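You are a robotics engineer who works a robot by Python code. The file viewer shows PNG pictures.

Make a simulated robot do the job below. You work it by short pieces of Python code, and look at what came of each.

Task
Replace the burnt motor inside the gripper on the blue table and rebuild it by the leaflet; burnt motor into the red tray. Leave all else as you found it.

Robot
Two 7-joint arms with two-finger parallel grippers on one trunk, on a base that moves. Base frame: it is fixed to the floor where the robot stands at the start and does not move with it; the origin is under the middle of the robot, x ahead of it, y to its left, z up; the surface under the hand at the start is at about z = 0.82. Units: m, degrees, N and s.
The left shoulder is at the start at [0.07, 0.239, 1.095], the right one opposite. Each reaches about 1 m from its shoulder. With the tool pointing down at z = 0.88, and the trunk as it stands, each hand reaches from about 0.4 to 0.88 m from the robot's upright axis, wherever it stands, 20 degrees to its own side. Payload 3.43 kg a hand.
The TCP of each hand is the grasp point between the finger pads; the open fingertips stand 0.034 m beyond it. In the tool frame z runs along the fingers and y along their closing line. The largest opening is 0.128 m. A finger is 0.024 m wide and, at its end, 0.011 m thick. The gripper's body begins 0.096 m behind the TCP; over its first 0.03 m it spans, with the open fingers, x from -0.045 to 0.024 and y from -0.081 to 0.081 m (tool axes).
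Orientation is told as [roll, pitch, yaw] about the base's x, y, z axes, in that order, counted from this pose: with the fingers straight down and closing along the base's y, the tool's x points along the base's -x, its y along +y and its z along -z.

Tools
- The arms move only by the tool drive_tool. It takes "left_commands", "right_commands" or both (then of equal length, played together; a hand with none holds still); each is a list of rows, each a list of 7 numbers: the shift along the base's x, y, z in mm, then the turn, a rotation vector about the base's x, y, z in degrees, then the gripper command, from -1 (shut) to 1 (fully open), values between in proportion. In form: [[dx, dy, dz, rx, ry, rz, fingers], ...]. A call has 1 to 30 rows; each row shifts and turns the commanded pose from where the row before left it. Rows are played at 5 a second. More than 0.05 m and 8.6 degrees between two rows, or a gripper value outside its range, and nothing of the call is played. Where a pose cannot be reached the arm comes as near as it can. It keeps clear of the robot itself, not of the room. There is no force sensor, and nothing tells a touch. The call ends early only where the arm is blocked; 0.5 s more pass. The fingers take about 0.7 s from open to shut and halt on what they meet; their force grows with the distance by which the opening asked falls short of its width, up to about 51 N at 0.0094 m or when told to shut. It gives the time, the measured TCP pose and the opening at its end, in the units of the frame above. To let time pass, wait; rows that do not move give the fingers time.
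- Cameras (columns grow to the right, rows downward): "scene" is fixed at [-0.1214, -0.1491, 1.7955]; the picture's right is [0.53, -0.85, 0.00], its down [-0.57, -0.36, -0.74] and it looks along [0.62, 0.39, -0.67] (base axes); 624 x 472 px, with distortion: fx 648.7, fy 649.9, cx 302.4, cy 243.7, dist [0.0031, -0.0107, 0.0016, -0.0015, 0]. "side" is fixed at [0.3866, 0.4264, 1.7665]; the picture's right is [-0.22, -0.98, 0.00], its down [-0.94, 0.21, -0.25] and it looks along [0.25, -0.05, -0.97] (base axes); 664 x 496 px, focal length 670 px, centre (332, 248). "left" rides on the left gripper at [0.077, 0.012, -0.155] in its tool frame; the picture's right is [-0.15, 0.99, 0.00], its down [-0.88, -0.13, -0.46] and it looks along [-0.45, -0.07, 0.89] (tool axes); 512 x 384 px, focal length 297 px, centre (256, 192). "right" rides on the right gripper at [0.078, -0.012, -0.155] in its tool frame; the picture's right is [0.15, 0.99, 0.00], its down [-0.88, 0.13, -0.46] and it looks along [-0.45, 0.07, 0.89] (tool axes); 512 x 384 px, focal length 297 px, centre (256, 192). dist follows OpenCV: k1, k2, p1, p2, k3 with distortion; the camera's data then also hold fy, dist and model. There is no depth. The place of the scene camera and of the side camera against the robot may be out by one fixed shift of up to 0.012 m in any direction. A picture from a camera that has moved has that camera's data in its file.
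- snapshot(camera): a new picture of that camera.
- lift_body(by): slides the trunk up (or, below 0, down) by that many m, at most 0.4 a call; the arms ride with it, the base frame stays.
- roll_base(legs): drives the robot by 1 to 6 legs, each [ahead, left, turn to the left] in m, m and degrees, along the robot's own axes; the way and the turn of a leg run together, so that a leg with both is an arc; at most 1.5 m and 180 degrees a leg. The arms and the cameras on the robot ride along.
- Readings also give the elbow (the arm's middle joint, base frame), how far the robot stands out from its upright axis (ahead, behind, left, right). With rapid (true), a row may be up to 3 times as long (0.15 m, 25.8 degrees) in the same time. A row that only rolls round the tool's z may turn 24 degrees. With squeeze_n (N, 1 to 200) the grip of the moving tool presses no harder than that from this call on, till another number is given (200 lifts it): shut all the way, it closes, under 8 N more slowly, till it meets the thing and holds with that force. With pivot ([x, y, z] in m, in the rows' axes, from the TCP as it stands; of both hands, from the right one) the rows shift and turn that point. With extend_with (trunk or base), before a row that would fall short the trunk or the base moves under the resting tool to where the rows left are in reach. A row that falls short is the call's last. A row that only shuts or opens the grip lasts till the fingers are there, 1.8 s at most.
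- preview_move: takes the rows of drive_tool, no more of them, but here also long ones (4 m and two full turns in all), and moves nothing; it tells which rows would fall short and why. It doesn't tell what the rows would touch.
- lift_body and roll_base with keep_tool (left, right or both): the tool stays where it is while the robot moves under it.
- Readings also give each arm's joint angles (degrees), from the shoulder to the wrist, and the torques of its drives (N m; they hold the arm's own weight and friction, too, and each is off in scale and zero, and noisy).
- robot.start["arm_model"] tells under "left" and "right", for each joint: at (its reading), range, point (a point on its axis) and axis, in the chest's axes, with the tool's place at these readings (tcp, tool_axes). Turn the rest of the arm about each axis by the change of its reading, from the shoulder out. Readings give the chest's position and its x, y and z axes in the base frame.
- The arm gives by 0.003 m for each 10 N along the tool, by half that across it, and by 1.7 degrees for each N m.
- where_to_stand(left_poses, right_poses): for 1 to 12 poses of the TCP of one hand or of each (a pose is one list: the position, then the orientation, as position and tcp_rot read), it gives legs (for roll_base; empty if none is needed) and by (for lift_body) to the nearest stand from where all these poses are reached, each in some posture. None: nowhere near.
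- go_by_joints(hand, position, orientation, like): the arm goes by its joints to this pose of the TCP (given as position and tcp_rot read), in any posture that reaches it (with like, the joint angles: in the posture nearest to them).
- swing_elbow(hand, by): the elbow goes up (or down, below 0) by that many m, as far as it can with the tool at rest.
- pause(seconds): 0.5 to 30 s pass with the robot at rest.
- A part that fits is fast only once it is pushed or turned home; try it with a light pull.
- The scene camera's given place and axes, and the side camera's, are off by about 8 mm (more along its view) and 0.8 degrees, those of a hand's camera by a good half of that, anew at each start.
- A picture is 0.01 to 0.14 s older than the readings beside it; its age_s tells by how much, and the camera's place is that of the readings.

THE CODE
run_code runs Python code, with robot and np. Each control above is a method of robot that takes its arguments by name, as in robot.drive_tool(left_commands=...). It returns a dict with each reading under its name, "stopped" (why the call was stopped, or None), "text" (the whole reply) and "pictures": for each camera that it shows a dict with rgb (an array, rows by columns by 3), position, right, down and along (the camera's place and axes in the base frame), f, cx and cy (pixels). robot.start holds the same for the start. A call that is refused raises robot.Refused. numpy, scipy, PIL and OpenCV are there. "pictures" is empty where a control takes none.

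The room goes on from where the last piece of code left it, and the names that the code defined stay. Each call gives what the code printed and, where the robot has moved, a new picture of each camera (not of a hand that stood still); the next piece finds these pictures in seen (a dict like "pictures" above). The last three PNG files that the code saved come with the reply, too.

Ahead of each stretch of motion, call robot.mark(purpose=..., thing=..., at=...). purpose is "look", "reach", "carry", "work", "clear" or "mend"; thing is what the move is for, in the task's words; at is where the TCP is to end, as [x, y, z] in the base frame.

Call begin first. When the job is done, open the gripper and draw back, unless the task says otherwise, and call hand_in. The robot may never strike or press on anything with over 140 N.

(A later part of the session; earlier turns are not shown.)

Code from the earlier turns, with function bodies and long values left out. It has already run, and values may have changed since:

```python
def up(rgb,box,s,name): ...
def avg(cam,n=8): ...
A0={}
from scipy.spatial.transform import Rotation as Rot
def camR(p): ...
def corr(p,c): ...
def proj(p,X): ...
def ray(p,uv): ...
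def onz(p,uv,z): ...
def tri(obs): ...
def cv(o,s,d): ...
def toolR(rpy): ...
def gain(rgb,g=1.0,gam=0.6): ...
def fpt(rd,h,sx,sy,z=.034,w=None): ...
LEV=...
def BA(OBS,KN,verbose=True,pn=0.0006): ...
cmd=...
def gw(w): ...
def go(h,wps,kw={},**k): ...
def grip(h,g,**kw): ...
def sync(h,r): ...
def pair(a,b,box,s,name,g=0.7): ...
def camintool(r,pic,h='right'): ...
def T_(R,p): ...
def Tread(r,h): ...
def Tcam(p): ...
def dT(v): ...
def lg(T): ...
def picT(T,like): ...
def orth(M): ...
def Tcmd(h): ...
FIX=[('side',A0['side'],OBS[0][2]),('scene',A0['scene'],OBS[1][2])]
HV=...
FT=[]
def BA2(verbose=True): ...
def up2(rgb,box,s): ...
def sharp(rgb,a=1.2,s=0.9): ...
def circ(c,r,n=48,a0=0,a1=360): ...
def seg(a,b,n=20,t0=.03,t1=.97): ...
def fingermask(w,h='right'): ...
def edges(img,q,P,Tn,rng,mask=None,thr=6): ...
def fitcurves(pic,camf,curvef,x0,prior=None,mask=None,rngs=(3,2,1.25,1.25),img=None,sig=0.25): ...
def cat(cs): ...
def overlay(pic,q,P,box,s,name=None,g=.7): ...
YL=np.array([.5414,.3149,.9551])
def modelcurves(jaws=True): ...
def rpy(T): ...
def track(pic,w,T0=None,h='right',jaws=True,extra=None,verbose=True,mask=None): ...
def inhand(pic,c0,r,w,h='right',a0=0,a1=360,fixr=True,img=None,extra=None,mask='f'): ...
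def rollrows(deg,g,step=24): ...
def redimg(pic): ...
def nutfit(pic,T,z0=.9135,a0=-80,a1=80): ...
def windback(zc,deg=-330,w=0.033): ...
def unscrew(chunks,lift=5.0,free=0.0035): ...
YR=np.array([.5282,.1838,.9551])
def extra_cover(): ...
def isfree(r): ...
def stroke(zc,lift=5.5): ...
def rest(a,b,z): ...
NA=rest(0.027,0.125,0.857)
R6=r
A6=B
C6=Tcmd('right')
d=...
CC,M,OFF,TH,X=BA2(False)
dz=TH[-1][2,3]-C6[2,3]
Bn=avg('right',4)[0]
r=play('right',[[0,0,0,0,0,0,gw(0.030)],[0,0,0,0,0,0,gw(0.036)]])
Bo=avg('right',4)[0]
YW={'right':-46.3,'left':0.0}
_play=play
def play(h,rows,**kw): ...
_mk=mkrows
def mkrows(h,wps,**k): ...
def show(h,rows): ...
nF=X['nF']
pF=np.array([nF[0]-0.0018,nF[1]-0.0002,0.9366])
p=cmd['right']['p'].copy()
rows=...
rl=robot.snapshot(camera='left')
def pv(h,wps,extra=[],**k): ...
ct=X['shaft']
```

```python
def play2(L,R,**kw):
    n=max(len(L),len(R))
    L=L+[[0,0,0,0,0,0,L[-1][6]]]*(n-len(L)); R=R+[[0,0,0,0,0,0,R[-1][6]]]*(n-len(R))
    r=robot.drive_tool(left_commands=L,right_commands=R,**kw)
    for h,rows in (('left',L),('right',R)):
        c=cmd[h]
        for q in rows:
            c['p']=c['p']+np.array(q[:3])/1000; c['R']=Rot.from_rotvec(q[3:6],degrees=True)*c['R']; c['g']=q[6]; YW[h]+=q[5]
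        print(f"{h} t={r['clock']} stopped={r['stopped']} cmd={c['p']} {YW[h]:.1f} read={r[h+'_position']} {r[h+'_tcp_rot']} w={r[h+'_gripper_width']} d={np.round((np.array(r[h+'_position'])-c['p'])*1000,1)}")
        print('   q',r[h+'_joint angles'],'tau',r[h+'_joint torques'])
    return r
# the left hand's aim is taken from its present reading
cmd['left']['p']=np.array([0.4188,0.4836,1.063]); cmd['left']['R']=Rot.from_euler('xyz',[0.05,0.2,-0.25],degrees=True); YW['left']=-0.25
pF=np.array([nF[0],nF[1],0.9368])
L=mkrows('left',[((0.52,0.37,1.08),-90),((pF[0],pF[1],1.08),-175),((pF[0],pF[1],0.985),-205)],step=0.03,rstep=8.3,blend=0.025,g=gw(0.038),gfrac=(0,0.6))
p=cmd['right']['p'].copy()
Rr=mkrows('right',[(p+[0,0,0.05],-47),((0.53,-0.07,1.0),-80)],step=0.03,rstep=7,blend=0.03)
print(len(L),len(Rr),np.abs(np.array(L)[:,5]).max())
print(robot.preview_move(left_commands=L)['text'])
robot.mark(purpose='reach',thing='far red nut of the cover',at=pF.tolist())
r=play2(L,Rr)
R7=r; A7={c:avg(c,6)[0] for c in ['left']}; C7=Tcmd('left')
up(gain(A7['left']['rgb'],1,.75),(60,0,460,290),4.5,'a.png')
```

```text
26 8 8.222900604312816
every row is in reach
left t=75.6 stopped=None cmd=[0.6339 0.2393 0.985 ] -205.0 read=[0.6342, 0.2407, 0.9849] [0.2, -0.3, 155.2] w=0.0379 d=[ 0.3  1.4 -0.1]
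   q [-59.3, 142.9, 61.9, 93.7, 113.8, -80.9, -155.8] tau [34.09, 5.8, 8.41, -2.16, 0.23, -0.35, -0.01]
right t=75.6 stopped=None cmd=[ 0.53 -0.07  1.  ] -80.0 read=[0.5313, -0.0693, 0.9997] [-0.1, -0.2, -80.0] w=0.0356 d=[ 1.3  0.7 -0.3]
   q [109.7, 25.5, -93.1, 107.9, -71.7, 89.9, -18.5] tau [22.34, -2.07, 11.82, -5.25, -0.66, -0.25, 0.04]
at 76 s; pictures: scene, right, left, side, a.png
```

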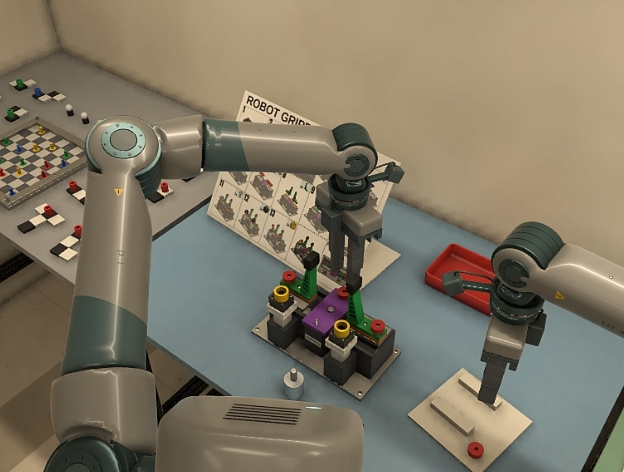

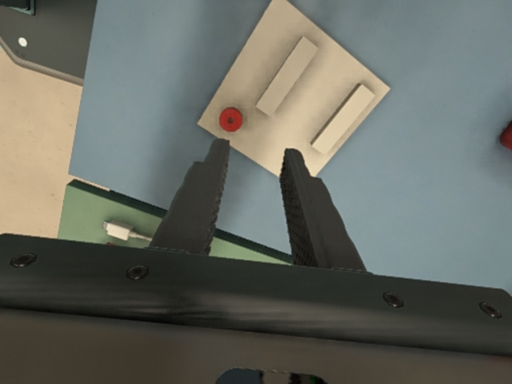

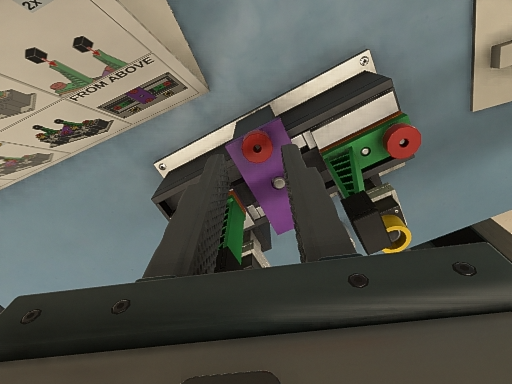

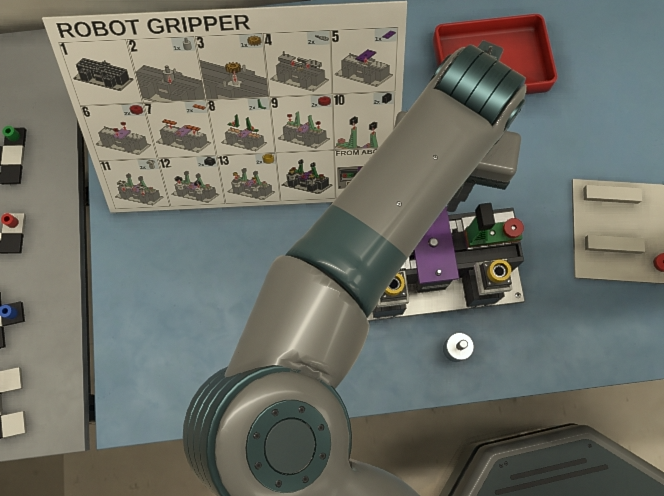

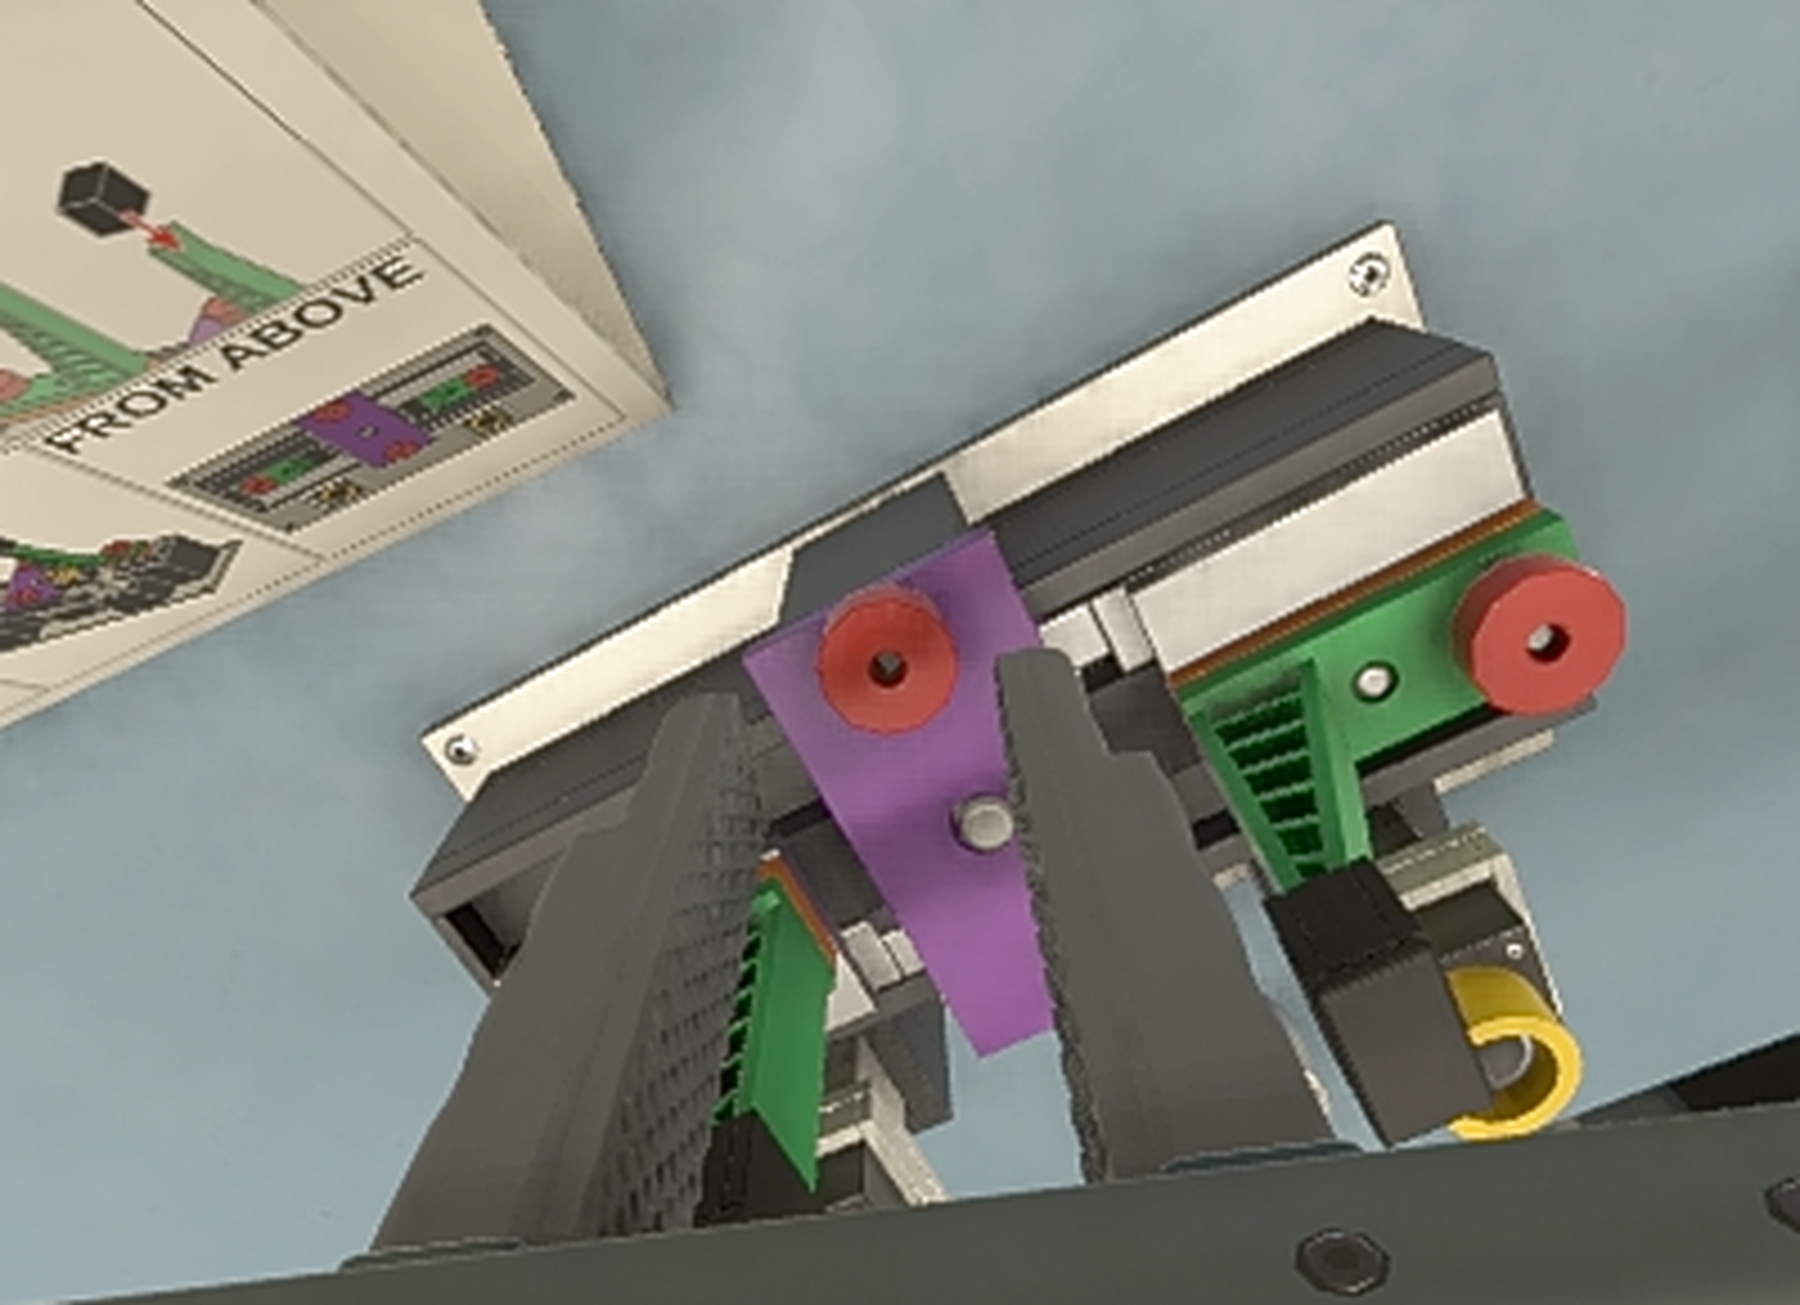

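```python
d=cv((60,0),4.5,dict(sBR=(1369,274),sBL=(460,749),cBR=(1390,224),cBL=(421,738),nF=(888,668),shaft=(987,823),vFR=(993,537),vFL=(744,658),vNL=(980,1057),hFR=(1491,356),hFL=(410,896),nR2=(1548,642),pR2=(1375,681),yR=(1510,1076)))
HV.append(dict(h='left',pic=A7['left'],rd=R7,d=d,cmd=None))
FT+= [('left',1,-1,0.038,(60+737/4.5,694/4.5)),('left',1,1,0.038,(60+997/4.5,656/4.5))]
CC,M,OFF,TH,X=BA2()
print('nF in tool',(np.linalg.inv(TH[-1])@np.r_[X['nF'],1]),X['nF'],X['vFR'],X['shaft'])
```

```text
side [ 5.5109 -2.4081 13.1844] [ 0.2627 -0.3293  0.1912]
scene [ 9.8348  6.4162 16.0469] [ 0.6364 -0.5834  0.1824]
left [ 0.0758  0.0125 -0.1557] [-0.0719 -0.1652  0.096 ]
right [ 0.0701 -0.0099 -0.1529] [ 0.2775 -0.0301  0.1503]
off [1.0396 0.3101 0.2132] [ 0.023   0.0474 -0.0184] wx 0.011303866541276422
0 right [0.6304 0.0288 0.9975] [-0.06  0.12  0.07] -read [-0.2  0.8 -0.2] -pic [-1.  -0.2  1.2] -cmd None {}
1 left [0.4161 0.4878 1.0623] [-0.12 -0.    0.03] -read [-0.3 -1.3  0.6] -pic [-1.   1.  -0.2] -cmd None {'cFR': 0.8}
2 right [0.5718 0.1868 1.0448] [-2.88 -0.98 -7.64] -read [0.6 0.3 1.1] -pic [ 0.3 -0.2 -0.4] -cmd None {'vNR': 0.9, 'hNR': 0.9, 'nL2': 0.6}
3 right [0.5479 0.2452 0.9884] [-0.24  0.18 -5.82] -read [0.2 0.6 0.4] -pic [-0.6 -0.  -0.5] -cmd [-0.2 -0.   0.3] {'yR': 0.9, 'vNR': 1.0, 'mB': 0.6}
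4 right [0.5524 0.2476 0.9359] [ 0.06 -0.07 -5.89] -read [-0.7 -0.2  0.7] -pic [-0.2 -0.6 -0.3] -cmd [1.1 0.2 0.1] {}
5 right [0.5511 0.2482 0.9355] [-0.17  0.01 66.22] -read [ 0.9 -1.  -1. ] -pic [ 1.3 -0.8 -1.4] -cmd None {'shaft': 0.6, 'vNR': 0.6, 'vFL': 1.0}
6 right [0.5528 0.2476 0.9355] [ -0.04  -0.07 126.15] -read [0.1 0.6 0.5] -pic [ 0.4 -1.3 -0.7] -cmd [2.5 0.2 0.3] {}
7 right [ 0.5077 -0.0819  0.8852] [ -0.12   0.12 -46.12] -read [-0.7  0.2  0.5] -pic [-0.1  0.1 -0.5] -cmd [1.  1.5 0.2] {}
8 left [0.6362 0.2404 0.9855] [  0.21  -0.28 155.24] -read [ 2.  -0.3  0.6] -pic [-0.1  2.2 -0.2] -cmd None {'vFR': 0.7, 'yR': 1.3}
FT [[0.1, -0.1], [0.1, -0.2], [-0.1, -0.1], [-0.4, 0.1], [0.0, -0.1], [0.1, 0.2], [-0.2, 0.0], [0.1, 0.2], [0.4, 1.7], [-0.0, 0.3], [0.7, -0.4], [-1.0, 0.0]]
FF [[-0.2, -1.5], [-0.3, -0.1], [0.1, -0.4], [-0.1, -0.7], [-0.0, -0.1], [-0.1, 0.1]]
nF in tool [-0.0013  0.0019  0.0727  1.    ] [0.6338 0.2392 0.9128] [0.6408 0.2128 0.8994] [0.5926 0.2429 0.9012]
at 76 s; pictures: none, as the robot has not moved
```

```python
pF=np.array([0.6316,0.2381,0.9366])
r=go('left',[((pF[0],pF[1],0.965),-208),(pF,-210)],step=0.018,g=gw(0.034))
A8=avg('left',4)[0]; R8=r
def modelcurves(jaws=True):
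    cs=[circ(YR,.013,40),circ(YR,.009,30),circ(YL,.013,40),circ(YL,.009,30),seg(X['cFR'],X['cFL'],40),seg(X['cFR'],X['cBR'],10,.02,.35),seg(X['cFL'],X['cBL'],10,.02,.35)]
    if jaws: cs+=[circ(X['nR2'],.0123,24),circ(X['nL2'],.0123,24)]
    return cat(cs)
q=picT(M['left'],A8)
x,n,e=fitcurves(A8,lambda x:q,lambda x:circ([x[0],x[1],0.0242],.0123,40,110,250),[0,0],None,fingermask(.034,'left'),rngs=(4,2,1.5,1),img=redimg(A8)); print('nut in tool',x*1000,n,e)
im=overlay(A8,q,circ([x[0],x[1],0.0242],.0123,40)[0],(200,120,320,210),7,'a.png')
```

```text
t=77.1 stopped=None cmd=[0.6316 0.2381 0.9366] [  0.   0. 150.] read=[0.6307, 0.2385, 0.938] [-0.1, -0.3, 150.1] w=0.0341 d=[-0.9  0.4  1.4]
   q [-62.7, 142.4, 60.4, 96.7, 110.3, -76.6, -158.6] tau [34.35, 5.39, 8.24, -1.64, 0.08, -0.13, -0.02] chest [0.0045, -0.0008, 1.0947]
nut in tool [ 1.296  -2.4175] 38 0.12034554507322441
at 77 s; pictures: scene, left, side, a.png
```

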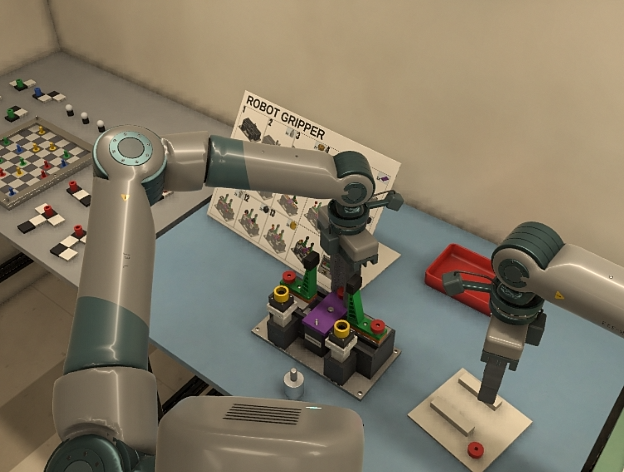

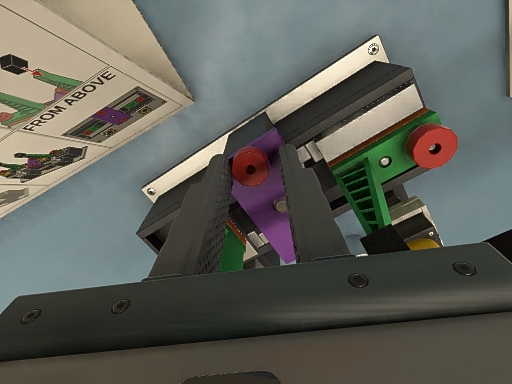

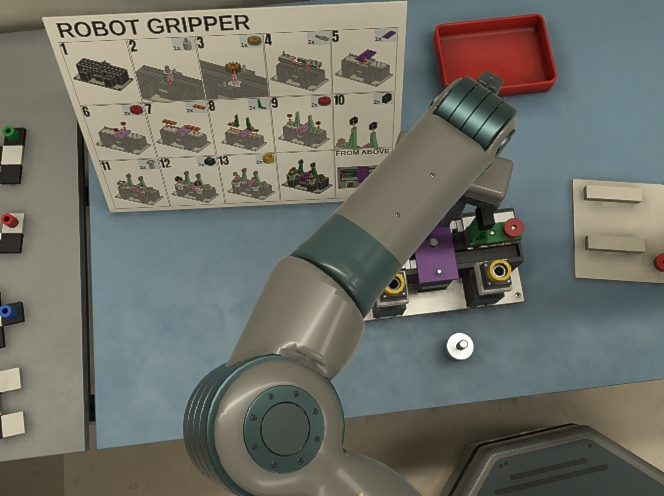

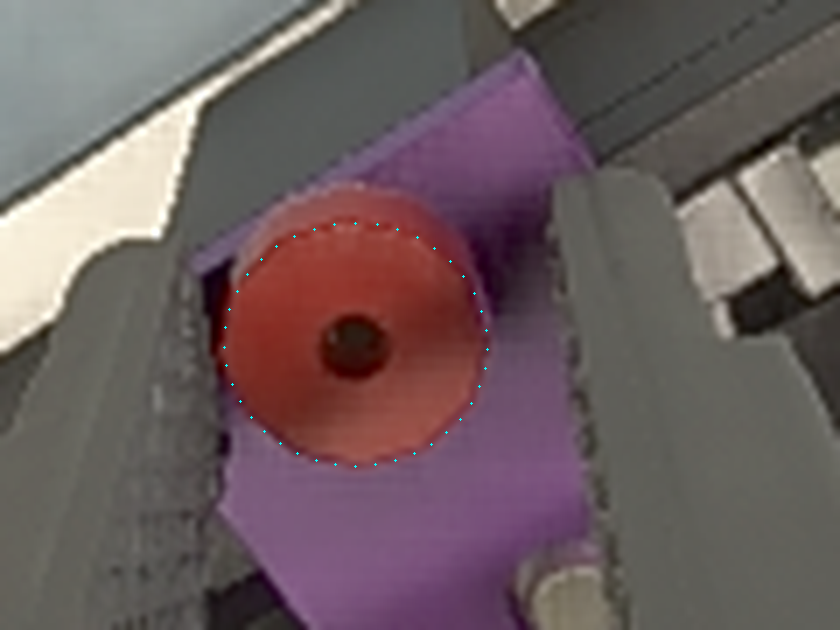

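```python
robot.mark(purpose='work',thing='unscrew the far red nut',at=[0.6338,0.2393,0.942])
r=play('left',[[2.1,1.2,0,0,0,0,gw(0.031)],[0,0,0,0,0,0,-1]])
G_nF=avg('left',4)[0]; tau0L=r['left_joint torques']
rows=[[0,0,2.5,0,0,0,-1]]+rollrows(330,-1)
print(robot.preview_move(left_commands=rows)['text'])
r=play('left',rows)
turnsF=330
B={c:avg(c,4)[0] for c in ['left']}
pair(G_nF['rgb'],B['left']['rgb'],(215,130,295,205),7,'a.png',g=0.6)
```

```text
t=77.8 stopped=None cmd=[0.6337 0.2393 0.9366] [  0.   0. 150.] read=[0.6326, 0.2399, 0.9375] [-0.2, -0.3, 150.2] w=0.0227 d=[-1.1  0.6  0.9]
   q [-62.7, 142.5, 60.4, 96.3, 110.3, -76.7, -158.8] tau [33.58, 5.35, 9.07, -2.19, 0.28, 0.57, -0.12] chest [0.0042, -0.0005, 1.0947]
every row is in reach
t=81.5 stopped=None cmd=[0.6337 0.2393 0.9391] [  0.   0. 120.] read=[0.6333, 0.2399, 0.9388] [0.0, -0.3, 120.1] w=0.0226 d=[-0.4  0.6 -0.3]
   q [-55.5, 146.5, 48.2, 96.3, 117.6, -68.7, 167.3] tau [37.44, 7.2, 9.62, -3.03, 0.53, 0.72, -0.03] chest [0.0057, 0.0, 1.0952]
at 81 s; pictures: scene, left, side, a.png
```

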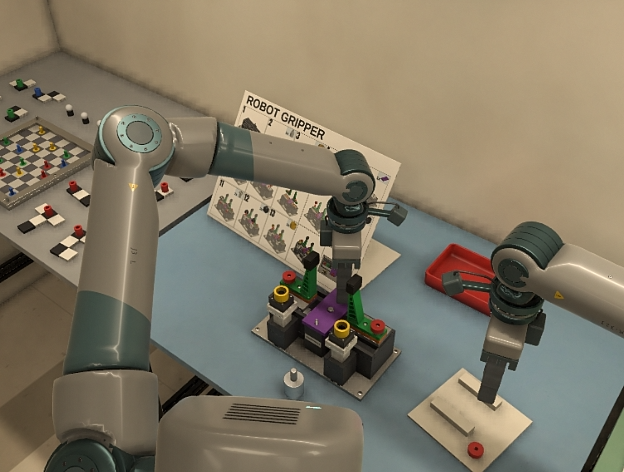

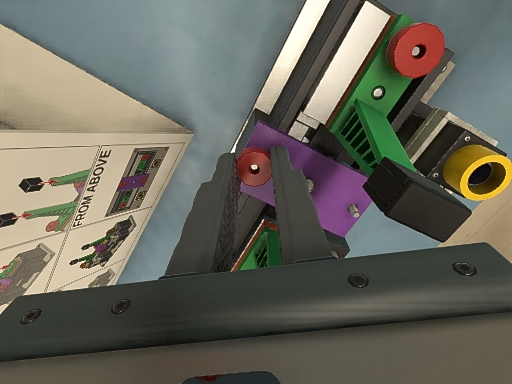

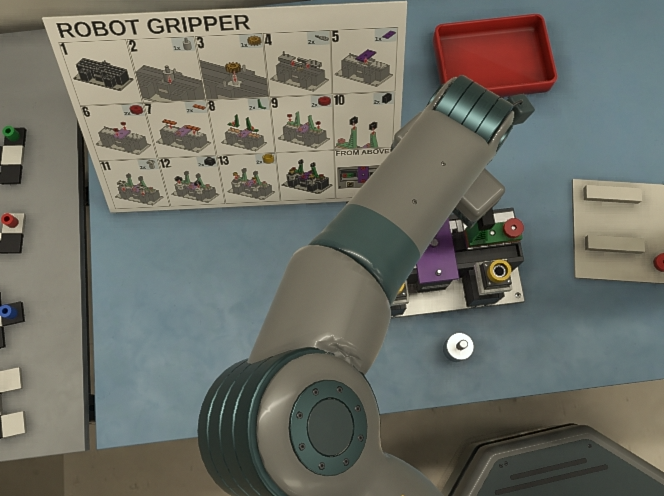

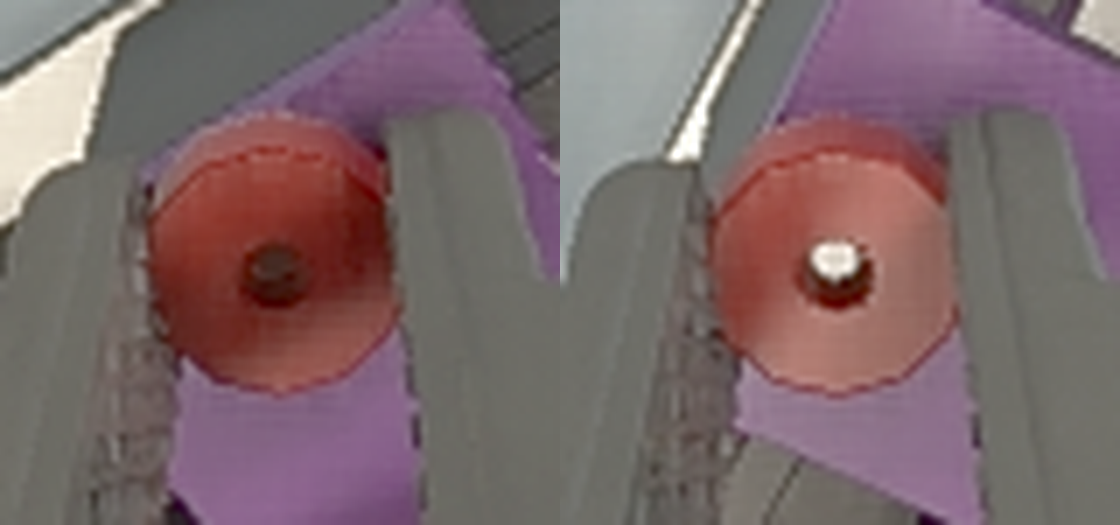

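```python
def strokeH(h,zc,lift,back=-330,w=0.033):
    g=gw(w); dz=(zc-cmd[h]['p'][2])*1000
    rows=[[0,0,dz,0,0,0,g]] if abs(dz)<3 else [[0,0,dz,0,0,0,-1],[0,0,0,0,0,0,g]]
    if abs(dz)<3: rows+=[[0,0,0,0,0,0,g]]
    rows+=rollrows(back,g)+[[0,0,0,0,0,0,-1]]
    t=robot.preview_move(**{h+'_commands':rows})['text']
    if 'every row' not in t: print(t); raise RuntimeError('reach')
    r=play(h,rows)
    if r['stopped']: raise RuntimeError('stopped')
    rows=[[0,0,lift,0,0,0,-1]]+rollrows(-back,-1)
    t=robot.preview_move(**{h+'_commands':rows})['text']
    if 'every row' not in t: print(t); raise RuntimeError('reach')
    r=play(h,rows)
    if r['stopped']: raise RuntimeError('stopped')
    return r
for i in range(4):
    r=strokeH('left',0.9366+turnsF/360*0.001,2.0 if i<3 else 6.0); turnsF+=330
B={c:avg(c,4)[0] for c in ['left']}
pair(G_nF['rgb'],B['left']['rgb'],(215,130,295,205),6,'a.png',g=0.6)
```

```text
t=85.5 stopped=None cmd=[0.6337 0.2393 0.9375] [  0.   0. 150.] read=[0.6338, 0.2388, 0.9385] [-0.1, -0.1, 150.0] w=0.0238 d=[ 0.1 -0.5  1. ]
   q [-66.1, 141.1, 66.1, 96.2, 107.4, -80.2, -157.9] tau [33.63, 4.65, 8.39, -2.06, -0.34, -0.08, -0.03] chest [0.0043, -0.0011, 1.0951]
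t=89.2 stopped=None cmd=[0.6337 0.2393 0.9395] [  0.   0. 120.] read=[0.6344, 0.2384, 0.9401] [-0.3, -0.3, 119.9] w=0.0238 d=[ 0.7 -0.9  0.6]
   q [-55.6, 146.5, 48.6, 96.3, 117.2, -68.8, 167.5] tau [35.29, 6.12, 8.5, -3.22, 0.13, 0.09, -0.02] chest [0.0056, -0.0005, 1.0952]
t=93.2 stopped=None cmd=[0.6337 0.2393 0.9384] [  0.   0. 150.] read=[0.6347, 0.2383, 0.9401] [0.2, -0.3, 150.0] w=0.0238 d=[ 1.  -1.   1.7]
   q [-66.3, 141.1, 66.3, 95.8, 107.6, -80.5, -158.2] tau [33.25, 4.76, 8.5, -1.83, 0.12, -0.09, -0.15] chest [0.0055, -0.0006, 1.0957]
t=96.9 stopped=None cmd=[0.6337 0.2393 0.9404] [  0.   0. 120.] read=[0.6346, 0.2392, 0.9415] [0.2, -0.1, 119.9] w=0.0238 d=[ 0.9 -0.1  1.1]
   q [-55.5, 146.5, 48.4, 96.1, 117.8, -68.8, 167.1] tau [35.85, 4.61, 7.18, -3.11, -0.06, -0.86, -0.07] chest [0.0059, -0.0009, 1.0951]
t=100.9 stopped=None cmd=[0.6337 0.2393 0.9394] [  0.   0. 150.] read=[0.6341, 0.2394, 0.941] [-0.1, -0.3, 149.9] w=0.0227 d=[0.4 0.1 1.6]
   q [-66.4, 141.0, 66.6, 96.2, 107.2, -80.6, -157.8] tau [33.28, 5.43, 8.62, -1.29, 0.23, -0.11, -0.03] chest [0.0051, -0.0002, 1.0966]
t=104.6 stopped=None cmd=[0.6337 0.2393 0.9414] [  0.   0. 120.] read=[0.6343, 0.2396, 0.9419] [-0.1, -0.4, 120.1] w=0.0227 d=[0.6 0.3 0.5]
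   q [-55.4, 146.6, 48.5, 96.1, 117.7, -69.1, 167.3] tau [35.77, 6.74, 8.49, -2.51, 0.64, 0.06, 0.01] chest [0.0059, -0.0006, 1.0948]
t=108.6 stopped=None cmd=[0.6337 0.2393 0.9403] [  0.   0. 150.] read=[0.6342, 0.2395, 0.9418] [0.0, -0.4, 150.1] w=0.024 d=[0.5 0.2 1.5]
   q [-66.4, 141.0, 66.7, 96.0, 107.3, -80.8, -157.9] tau [34.3, 2.79, 8.64, -2.36, -0.33, -0.25, -0.02] chest [0.0049, 0.0003, 1.0966]
t=112.3 stopped=None cmd=[0.6337 0.2393 0.9463] [  0.   0. 120.] read=[0.6342, 0.2385, 0.9475] [-0.1, -0.3, 119.7] w=0.024 d=[ 0.5 -0.8  1.2]
   q [-54.8, 146.4, 48.6, 96.2, 117.9, -69.4, 166.9] tau [33.79, 4.86, 7.99, -2.51, 0.07, -0.27, -0.08] chest [0.0046, 0.0003, 1.095]
at 112 s; pictures: scene, left, side, a.png
```

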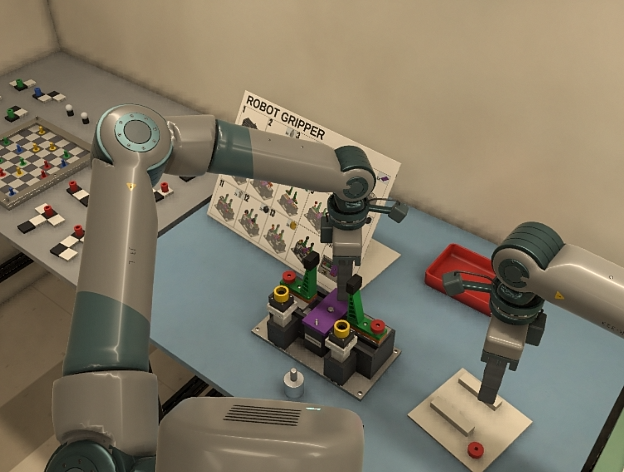

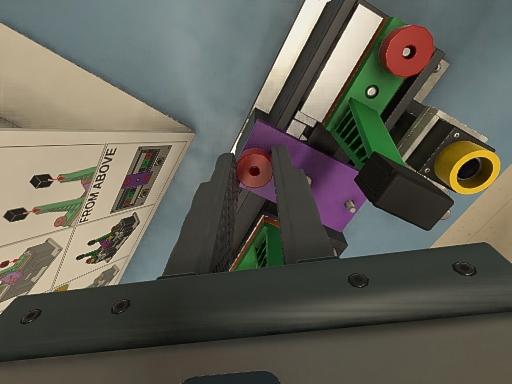

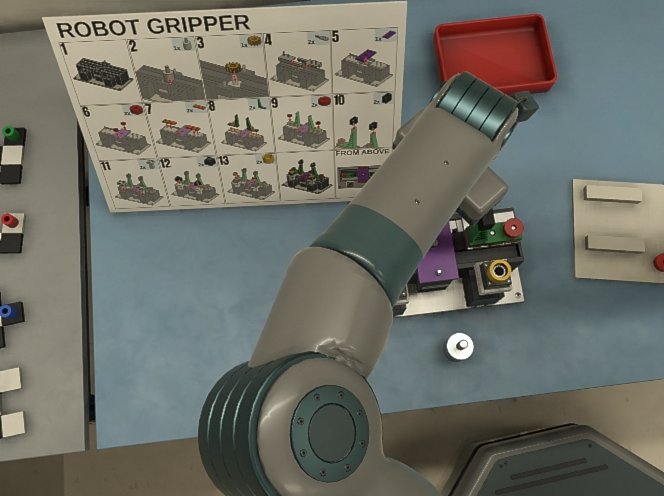

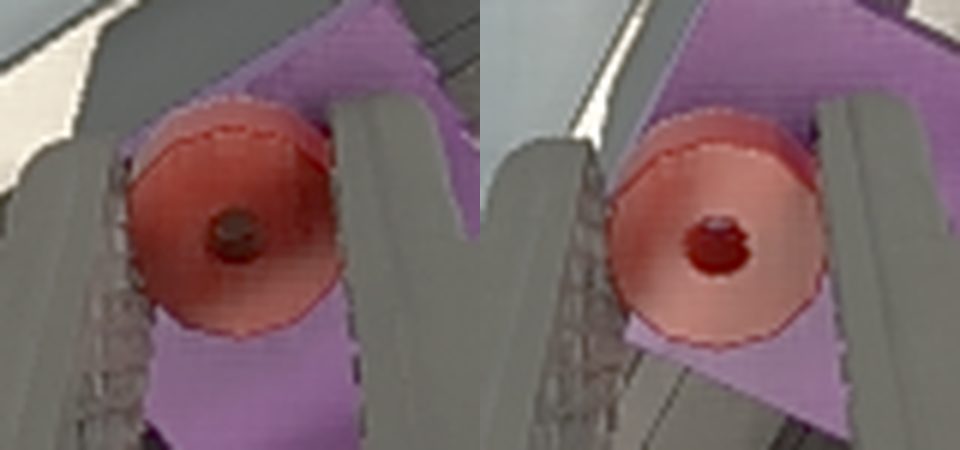

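```python
CT=(X['nN']+X['nF'])/2; U=X['nF']-X['nN']; U[2]=0; print(np.linalg.norm(U)); U/=np.linalg.norm(U); V=np.array([-U[1],U[0],0])
def uvz(p): d=p-CT; return np.round(np.array([d@U,d@V,p[2]])*1000,1)
def W(u,v,z): p=CT+U*u+V*v; p[2]=z; return p
print(CT,np.degrees(np.arctan2(U[1],U[0])))
for k in ['shaft','vNL','vNR','vFL','vFR','hNR','hFR','hFL','cFL','cFR','cBL','cBR','yR','yL','nR','nL','nR2','nL2','pR','pR2','kLb','kRa']: print(k,uvz(X[k]),end='; ')
sq=corr(A0['side'],CC['side']); cq=corr(A0['scene'],CC['scene'])
def hq(j): return picT(TH[j]@M[HV[j]['h']],HV[j]['pic'])
def c_(o,s,p): return (o[0]+p[0]/s,o[1]+p[1]/s)
print()
print('near block', uvz(tri([(cq,c_((230,230),6,(451,706))),(hq(4),c_((70,0),5,(1046,604))),(sq,c_((320,180),6,(588,675)))])), uvz(tri([(cq,c_((230,230),6,(551,762))),(hq(4),c_((70,0),5,(824,573))),(sq,c_((320,180),6,(752,659)))])))
print('near block top',uvz(onz(hq(4),c_((70,0),5,(797,672)),.8935)),uvz(onz(hq(4),c_((70,0),5,(1072,712)),.8935)))
print('far block', uvz(onz(hq(8),c_((60,0),4.5,(946,472)),.8236)),uvz(onz(hq(8),c_((60,0),4.5,(792,547)),.8236)))
print('cover lower edge',uvz(tri([(hq(4),c_((70,0),5,(1125,723))),(cq,c_((230,230),6,(435,562)))])))
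```

```text
0.08340454201662743
[0.5923 0.2433 0.9129] -5.690226728747111
shaft [  0.3  -0.4 901.2]; vNL [-51.8  25.8 899.3]; vNR [-51.7 -25.4 899.4]; vFL [ 51.6  25.7 899. ]; vFR [ 51.2 -25.6 899.4]; hNR [ -37.  -116.8  890.7]; hFR [  36.7 -117.1  891. ]; hFL [ 37.1 117.2 890.7]; cFL [-81.2 127.5 824.8]; cFR [ -81.1 -127.3  824.9]; cBL [ 53.2 127.2 825.2]; cBR [  52.9 -127.2  824.8]; yR [-58.7 -65.8 955.2]; yL [-58.8  65.9 955. ]; nR [ -0.6 -92.7 928.6]; nL [  0.5  92.8 928.8]; nR2 [  -0.1 -100.7  928.3]; nL2 [ -0.3  96.  929.6]; pR [ -0.4 -68.  913.7]; pR2 [ -0.2 -75.8 914.6]; kLb [ -13.6   32.8 1006.7]; kRa [ -14.1  -33.1 1006.7]; 
near block [-51.   19.6 825.7] [-51.6 -19.4 828.2]
near block top [-52.8 -19.  893.5] [-52.5  18.5 893.5]
far block [ 50.1 -19.9 823.6] [ 51.5  20.3 823.6]
cover lower edge [-49.5  26.8 886.5]
at 112 s; pictures: none, as the robot has not moved
```

```python
pL=cmd['left']['p'].copy()
robot.mark(purpose='carry',thing='far red nut, held aside',at=[0.46,0.51,1.08])
r=go('left',[(pL+[0,0,0.02],None)],step=0.007,ease=False)
assert not r['stopped'] and r['left_gripper_width']>0.02 and r['left_position'][2]>pL[2]+0.016
L=mkrows('left',[((pL[0],pL[1],1.08),105),((0.46,0.51,1.08),75)],step=0.04,rstep=7,blend=0.03)
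t=robot.preview_move(left_commands=L)['text']; print(len(L),t); assert 'every row' in t
r=play('left',L)
YC=-95.7
robot.mark(purpose='reach',thing='purple cover',at=[float(CT[0]),float(CT[1]),0.928])
Rr=mkrows('right',[((0.57,0.08,1.075),-90),((CT[0]-0.001,CT[1],1.075),YC),((CT[0]-0.001,CT[1],0.965),YC)],step=0.04,rstep=7,blend=0.025,g=gw(0.124),gfrac=(0,0.6))
t=robot.preview_move(right_commands=Rr)['text']; print(len(Rr),t); assert 'every row' in t
r=play('right',Rr)
R9=r; A9={c:avg(c,6)[0] for c in ['right','left']}; C9=Tcmd('right')
def extra_cover(): return cat([seg(X['vNR'],X['vFR'],25),seg(X['vNL'],X['vFL'],25),seg(X['vNL'],X['vNR'],15),seg(X['vFL'],X['vFR'],15)])
T=track(A9['right'],.124,T0=C9,extra=extra_cover())
im=overlay(A9['right'],picT(T@M['right'],A9['right']),cat([modelcurves(),extra_cover()])[0],(60,0,440,270),4,'a.png')
```

```text
t=113.3 stopped=None cmd=[0.6337 0.2393 0.9663] [  0.   0. 120.] read=[0.6324, 0.2395, 0.9672] [-0.1, -0.3, 119.7] w=0.024 d=[-1.3  0.2  0.9]
   q [-53.2, 146.6, 49.1, 95.5, 119.4, -71.2, 166.2] tau [33.71, 6.5, 7.82, -3.11, 0.24, -0.31, -0.13] chest [0.0045, 0.0003, 1.095]
12 every row is in reach
t=116.2 stopped=None cmd=[0.46 0.51 1.08] [ 0.  0. 75.] read=[0.4597, 0.5103, 1.0813] [0.0, -0.1, 75.0] w=0.024 d=[-0.3  0.3  1.3]
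   q [-29.6, 106.2, 52.8, 105.8, 110.0, -106.6, 104.9] tau [17.68, 23.98, 8.06, -1.68, 0.08, -0.35, -0.13] chest [0.004, 0.0003, 1.0961]
13 every row is in reach
t=119.4 stopped=None cmd=[0.5913 0.2433 0.965 ] [  0.    0.  -95.7] read=[0.5932, 0.2441, 0.9665] [-0.1, -0.2, -95.6] w=0.1244 d=[1.9 0.8 1.5]
   q [105.3, -20.0, -96.5, 51.9, -71.6, 89.7, -13.7] tau [23.39, 2.54, 10.85, -5.73, -0.48, -0.22, 0.12] chest [0.0047, 0.0024, 1.0955]
track [0.5938 0.2459 0.9653] [ -0.67  -0.49 -95.75] tip [0.5935 0.2457 0.9373] n 174 err 0.14
at 119 s; pictures: scene, right, left, side, a.png
```

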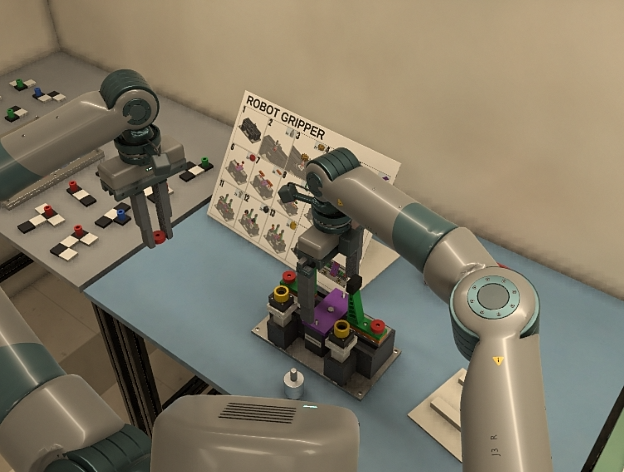

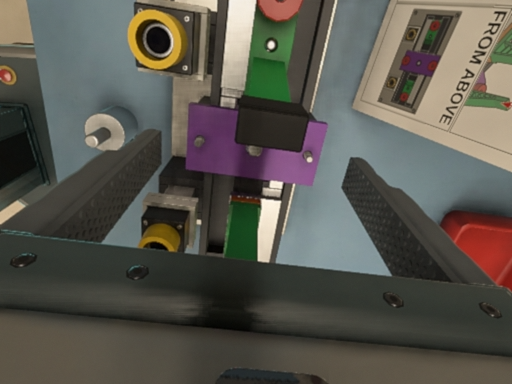

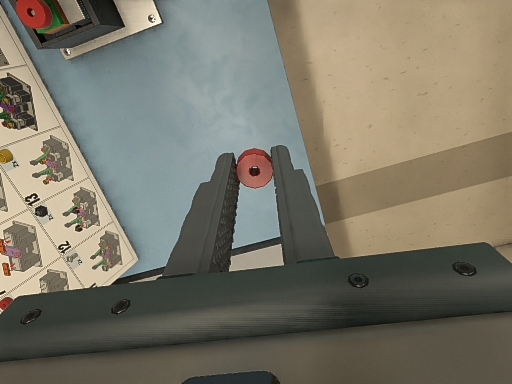

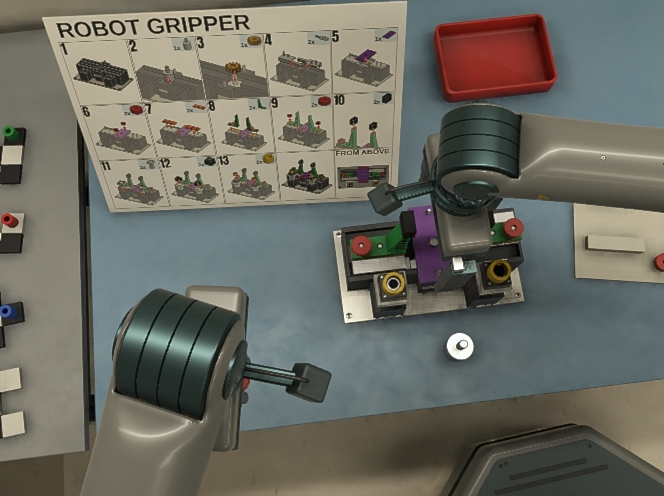

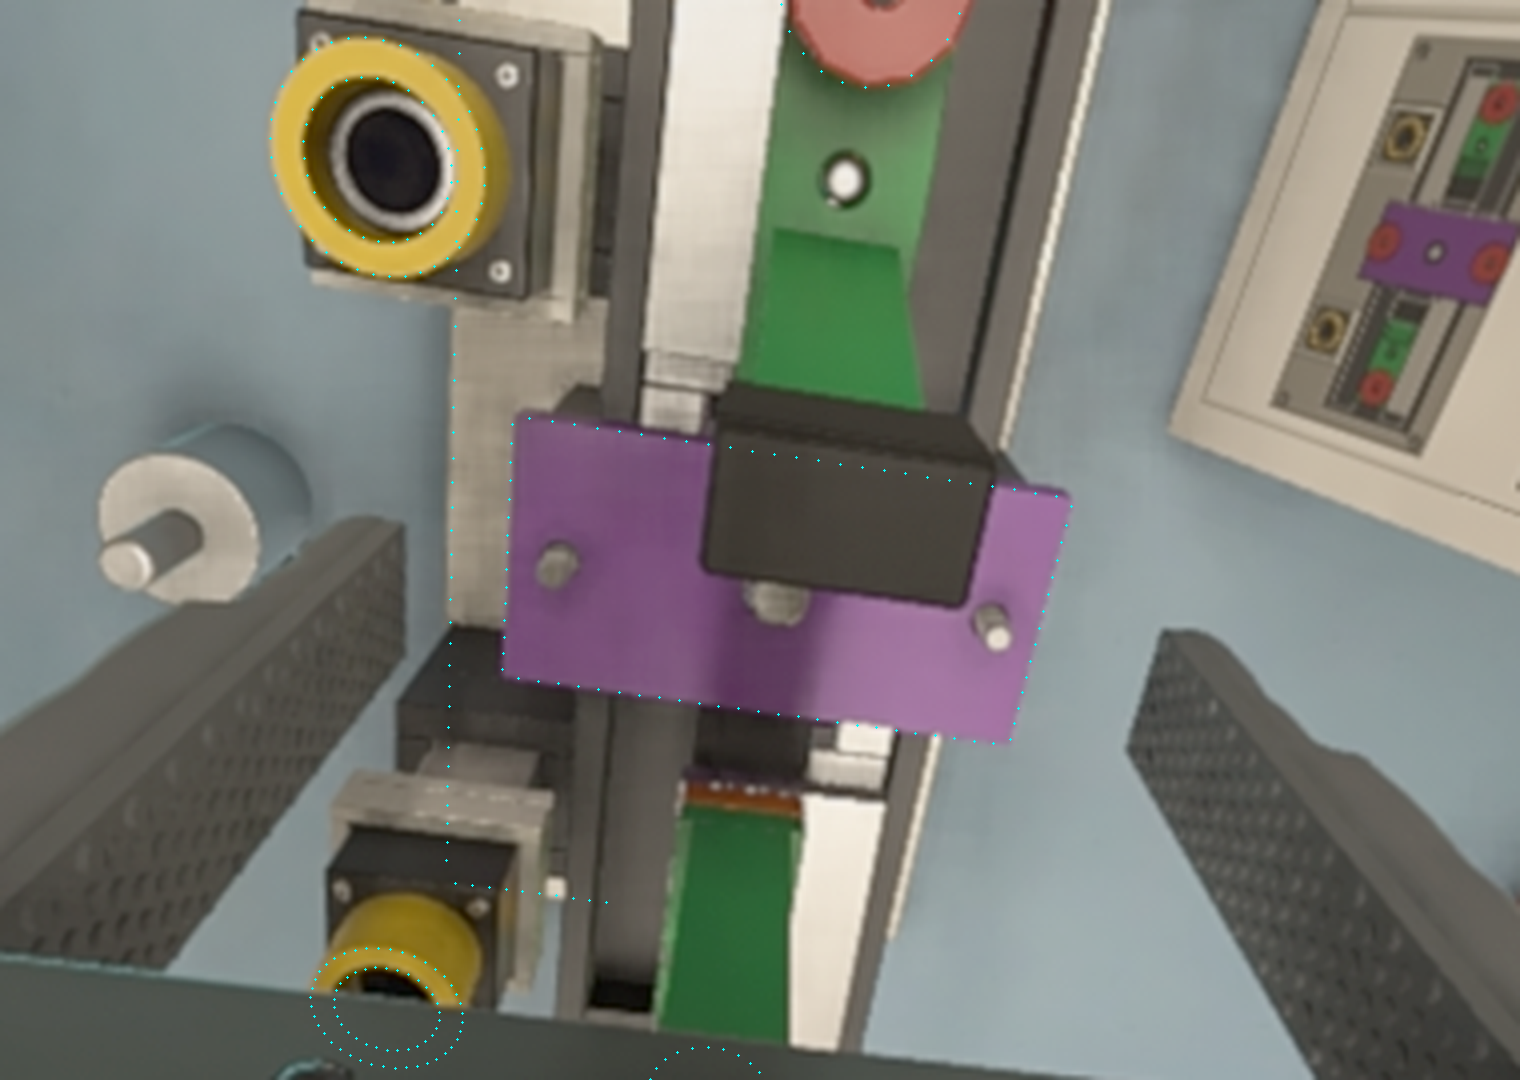

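```python
d=cv((60,0),4,dict(yL=(378,157),qL3=(500,271),vNL=(514,417),vNR=(502,676),vFL=(1072,499),vFR=(1011,742),mS=(126,566),mB=(178,529),qR2=(341,890),qR3=(479,906),stN=(553,573),stF=(998,637),shaft=(777,602)))
HV.append(dict(h='right',pic=A9['right'],rd=R9,d=d,cmd=C9))
HV[6]['d'].update(cv((55,0),4.5,dict(stF=(473,264),stN=(912,752))))
HV[5]['d'].update(cv((30,0),4.5,dict(stN=(1016,738))))
FIX[0][2].update(cv((320,180),6,dict(stF=(657,179),stN=(716,547))))
LEV.append(['stN','stF'])
CC,M,OFF,TH,X=BA2(False)
print(TH[-1][:3,3],rpy(TH[-1]),C9[:3,3]); print({k:round(float(np.linalg.norm(proj(hq(len(HV)-1),X[k])-d[k])),1) for k in d})
for k in ['stN','stF','nN','nF','shaft','vNL','vNR','vFL','vFR','yR','yL','mS','mB']: print(k,uvz(X[k]),end='; ')
def refit_rings():
    global YR,YL
    out={}
    for k in ('yR','yL'):
        vs=[j for j,v in enumerate(HV) if k in v['d'] and v['h']=='right' and j>1]; obs=[]
        for j in vs:
            q=hq(j); mk=fingermask(HV[j]['rd']['right_gripper_width'])
            x,n,e=fitcurves(HV[j]['pic'],lambda x:q,lambda x:cat([circ([x[0],x[1],X[k][2]],.013),circ([x[0],x[1],X[k][2]],.009)]),X[k][:2],mask=mk,rngs=(2,1.5,1,1))
            uv=proj(q,np.r_[x,X[k][2]]); 
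            if n>60: HV[j]['d'][k]=tuple(uv)
refit_rings(); CC,M,OFF,TH,X=BA2(False); YR=X['yR'].copy(); YL=X['yL'].copy()
print(); print(TH[-1][:3,3],rpy(TH[-1]),M['right'][:3,3],YR,YL)
T=track(A9['right'],.124,T0=C9,extra=extra_cover())
print((np.linalg.inv(TH[-1])@np.r_[(X['vNL']+X['vNR']+X['vFL']+X['vFR'])/4,1]))
```

```text
[0.593  0.245  0.9661] [ -0.0444  -0.0543 -95.5608] [0.5913 0.2433 0.965 ]
{'yL': 0.0, 'qL3': 0.2, 'vNL': 0.6, 'vNR': 0.2, 'vFL': 0.3, 'vFR': 0.8, 'mS': 0.4, 'mB': 0.8, 'qR2': 0.6, 'qR3': 0.6, 'stN': 0.5, 'stF': 0.1, 'shaft': 1.5}
stN [-41.7   0.2 910. ]; stF [ 41.6   0.1 910.1]; nN [-41.7  -0.2 913.4]; nF [ 41.6  -0.2 913.3]; shaft [  0.2  -0.7 901.9]; vNL [-51.7  25.5 899.9]; vNR [-51.8 -25.6 900. ]; vFL [ 51.4  25.4 899.7]; vFR [ 51.2 -25.6 899.8]; yR [-58.7 -65.9 955.5]; yL [-58.8  65.7 955.3]; mS [-134.6  -21.6  878.3]; mB [-135.1  -21.8  853.1]; 
[0.593  0.2452 0.9662] [ -0.0415  -0.0787 -95.5631] [ 0.0708 -0.0099 -0.1528] [0.5275 0.1839 0.956 ] [0.5406 0.3143 0.9559]
track [0.5931 0.2452 0.966 ] [ -0.29  -0.01 -95.58] tip [0.593  0.2452 0.938 ] n 181 err 0.13
[-0.0019 -0.0007  0.0664  1.    ]
at 119 s; pictures: none, as the robot has not moved
```

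```python
CT=(X['nN']+X['nF'])/2
pC=np.array([0.5904,0.2416,0.9278])
r=go('right',[((pC[0],pC[1],0.95),YC),(pC,YC)],step=0.014,g=gw(0.116))
Ac0=avg('right',6)[0]; Tc0=track(Ac0,.116,T0=Tcmd('right'),extra=extra_cover()); print(np.linalg.inv(Tc0)@np.r_[(X['vNL']+X['vNR']+X['vFL']+X['vFR'])/4,1])
r=grip('right',-1)
G_c=avg('right',8)[0]; TG_c=track(G_c,.102,T0=Tcmd('right'),extra=extra_cover()); print(np.linalg.inv(TG_c)@np.r_[(X['vNL']+X['vNR']+X['vFL']+X['vFR'])/4,1])
robot.mark(purpose='carry',thing='purple cover to the rest',at=rest(0.088,0.055,0.871).tolist())
r=go('right',[(pC+[0,0,0.006],YC)],step=0.003,ease=False)
B={c:avg(c,6)[0] for c in ['right','scene']}
pair(G_c['rgb'],B['right']['rgb'],(160,100,350,220),5,'a.png')
```

```text
t=120.7 stopped=None cmd=[0.5904 0.2416 0.9278] [  0.    0.  -95.7] read=[0.5913, 0.2435, 0.9294] [-0.2, -0.3, -95.5] w=0.1154 d=[0.9 1.9 1.6]
   q [102.5, -19.4, -98.2, 54.3, -73.2, 87.1, -12.4] tau [24.88, 1.65, 9.83, -5.35, -0.57, -0.36, 0.03] chest [0.0048, 0.0024, 1.0955]
track [0.5917 0.2431 0.9292] [ -0.11  -0.25 -95.57] tip [0.5916 0.2429 0.9012] n 130 err 0.22
[0.0004 0.0004 0.0294 1.    ]
t=121.7 stopped=None cmd=[0.5904 0.2416 0.9278] [  0.    0.  -95.7] read=[0.5912, 0.2437, 0.9293] [0.0, -0.1, -95.4] w=0.1036 d=[0.8 2.1 1.5]
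   q [102.5, -19.2, -98.2, 54.8, -73.4, 86.8, -12.1] tau [24.71, 2.62, 9.27, -5.52, -0.59, -0.2, 0.01] chest [0.0048, 0.0023, 1.0955]
track [0.5919 0.2434 0.9293] [  0.07   0.03 -95.42] tip [0.5919 0.2434 0.9013] n 110 err 0.21
[-0.0001  0.0002  0.0295  1.    ]
t=122.8 stopped=None cmd=[0.5904 0.2416 0.9338] [  0.    0.  -95.7] read=[0.5919, 0.2419, 0.9331] [0.2, -0.1, -95.6] w=0.1036 d=[ 1.5  0.3 -0.7]
   q [102.9, -19.1, -98.0, 54.8, -73.3, 87.0, -12.1] tau [25.09, 2.73, 10.7, -6.16, -0.38, -0.16, -0.09] chest [0.0049, 0.0024, 1.0955]
at 123 s; pictures: scene, right, side, a.png
```

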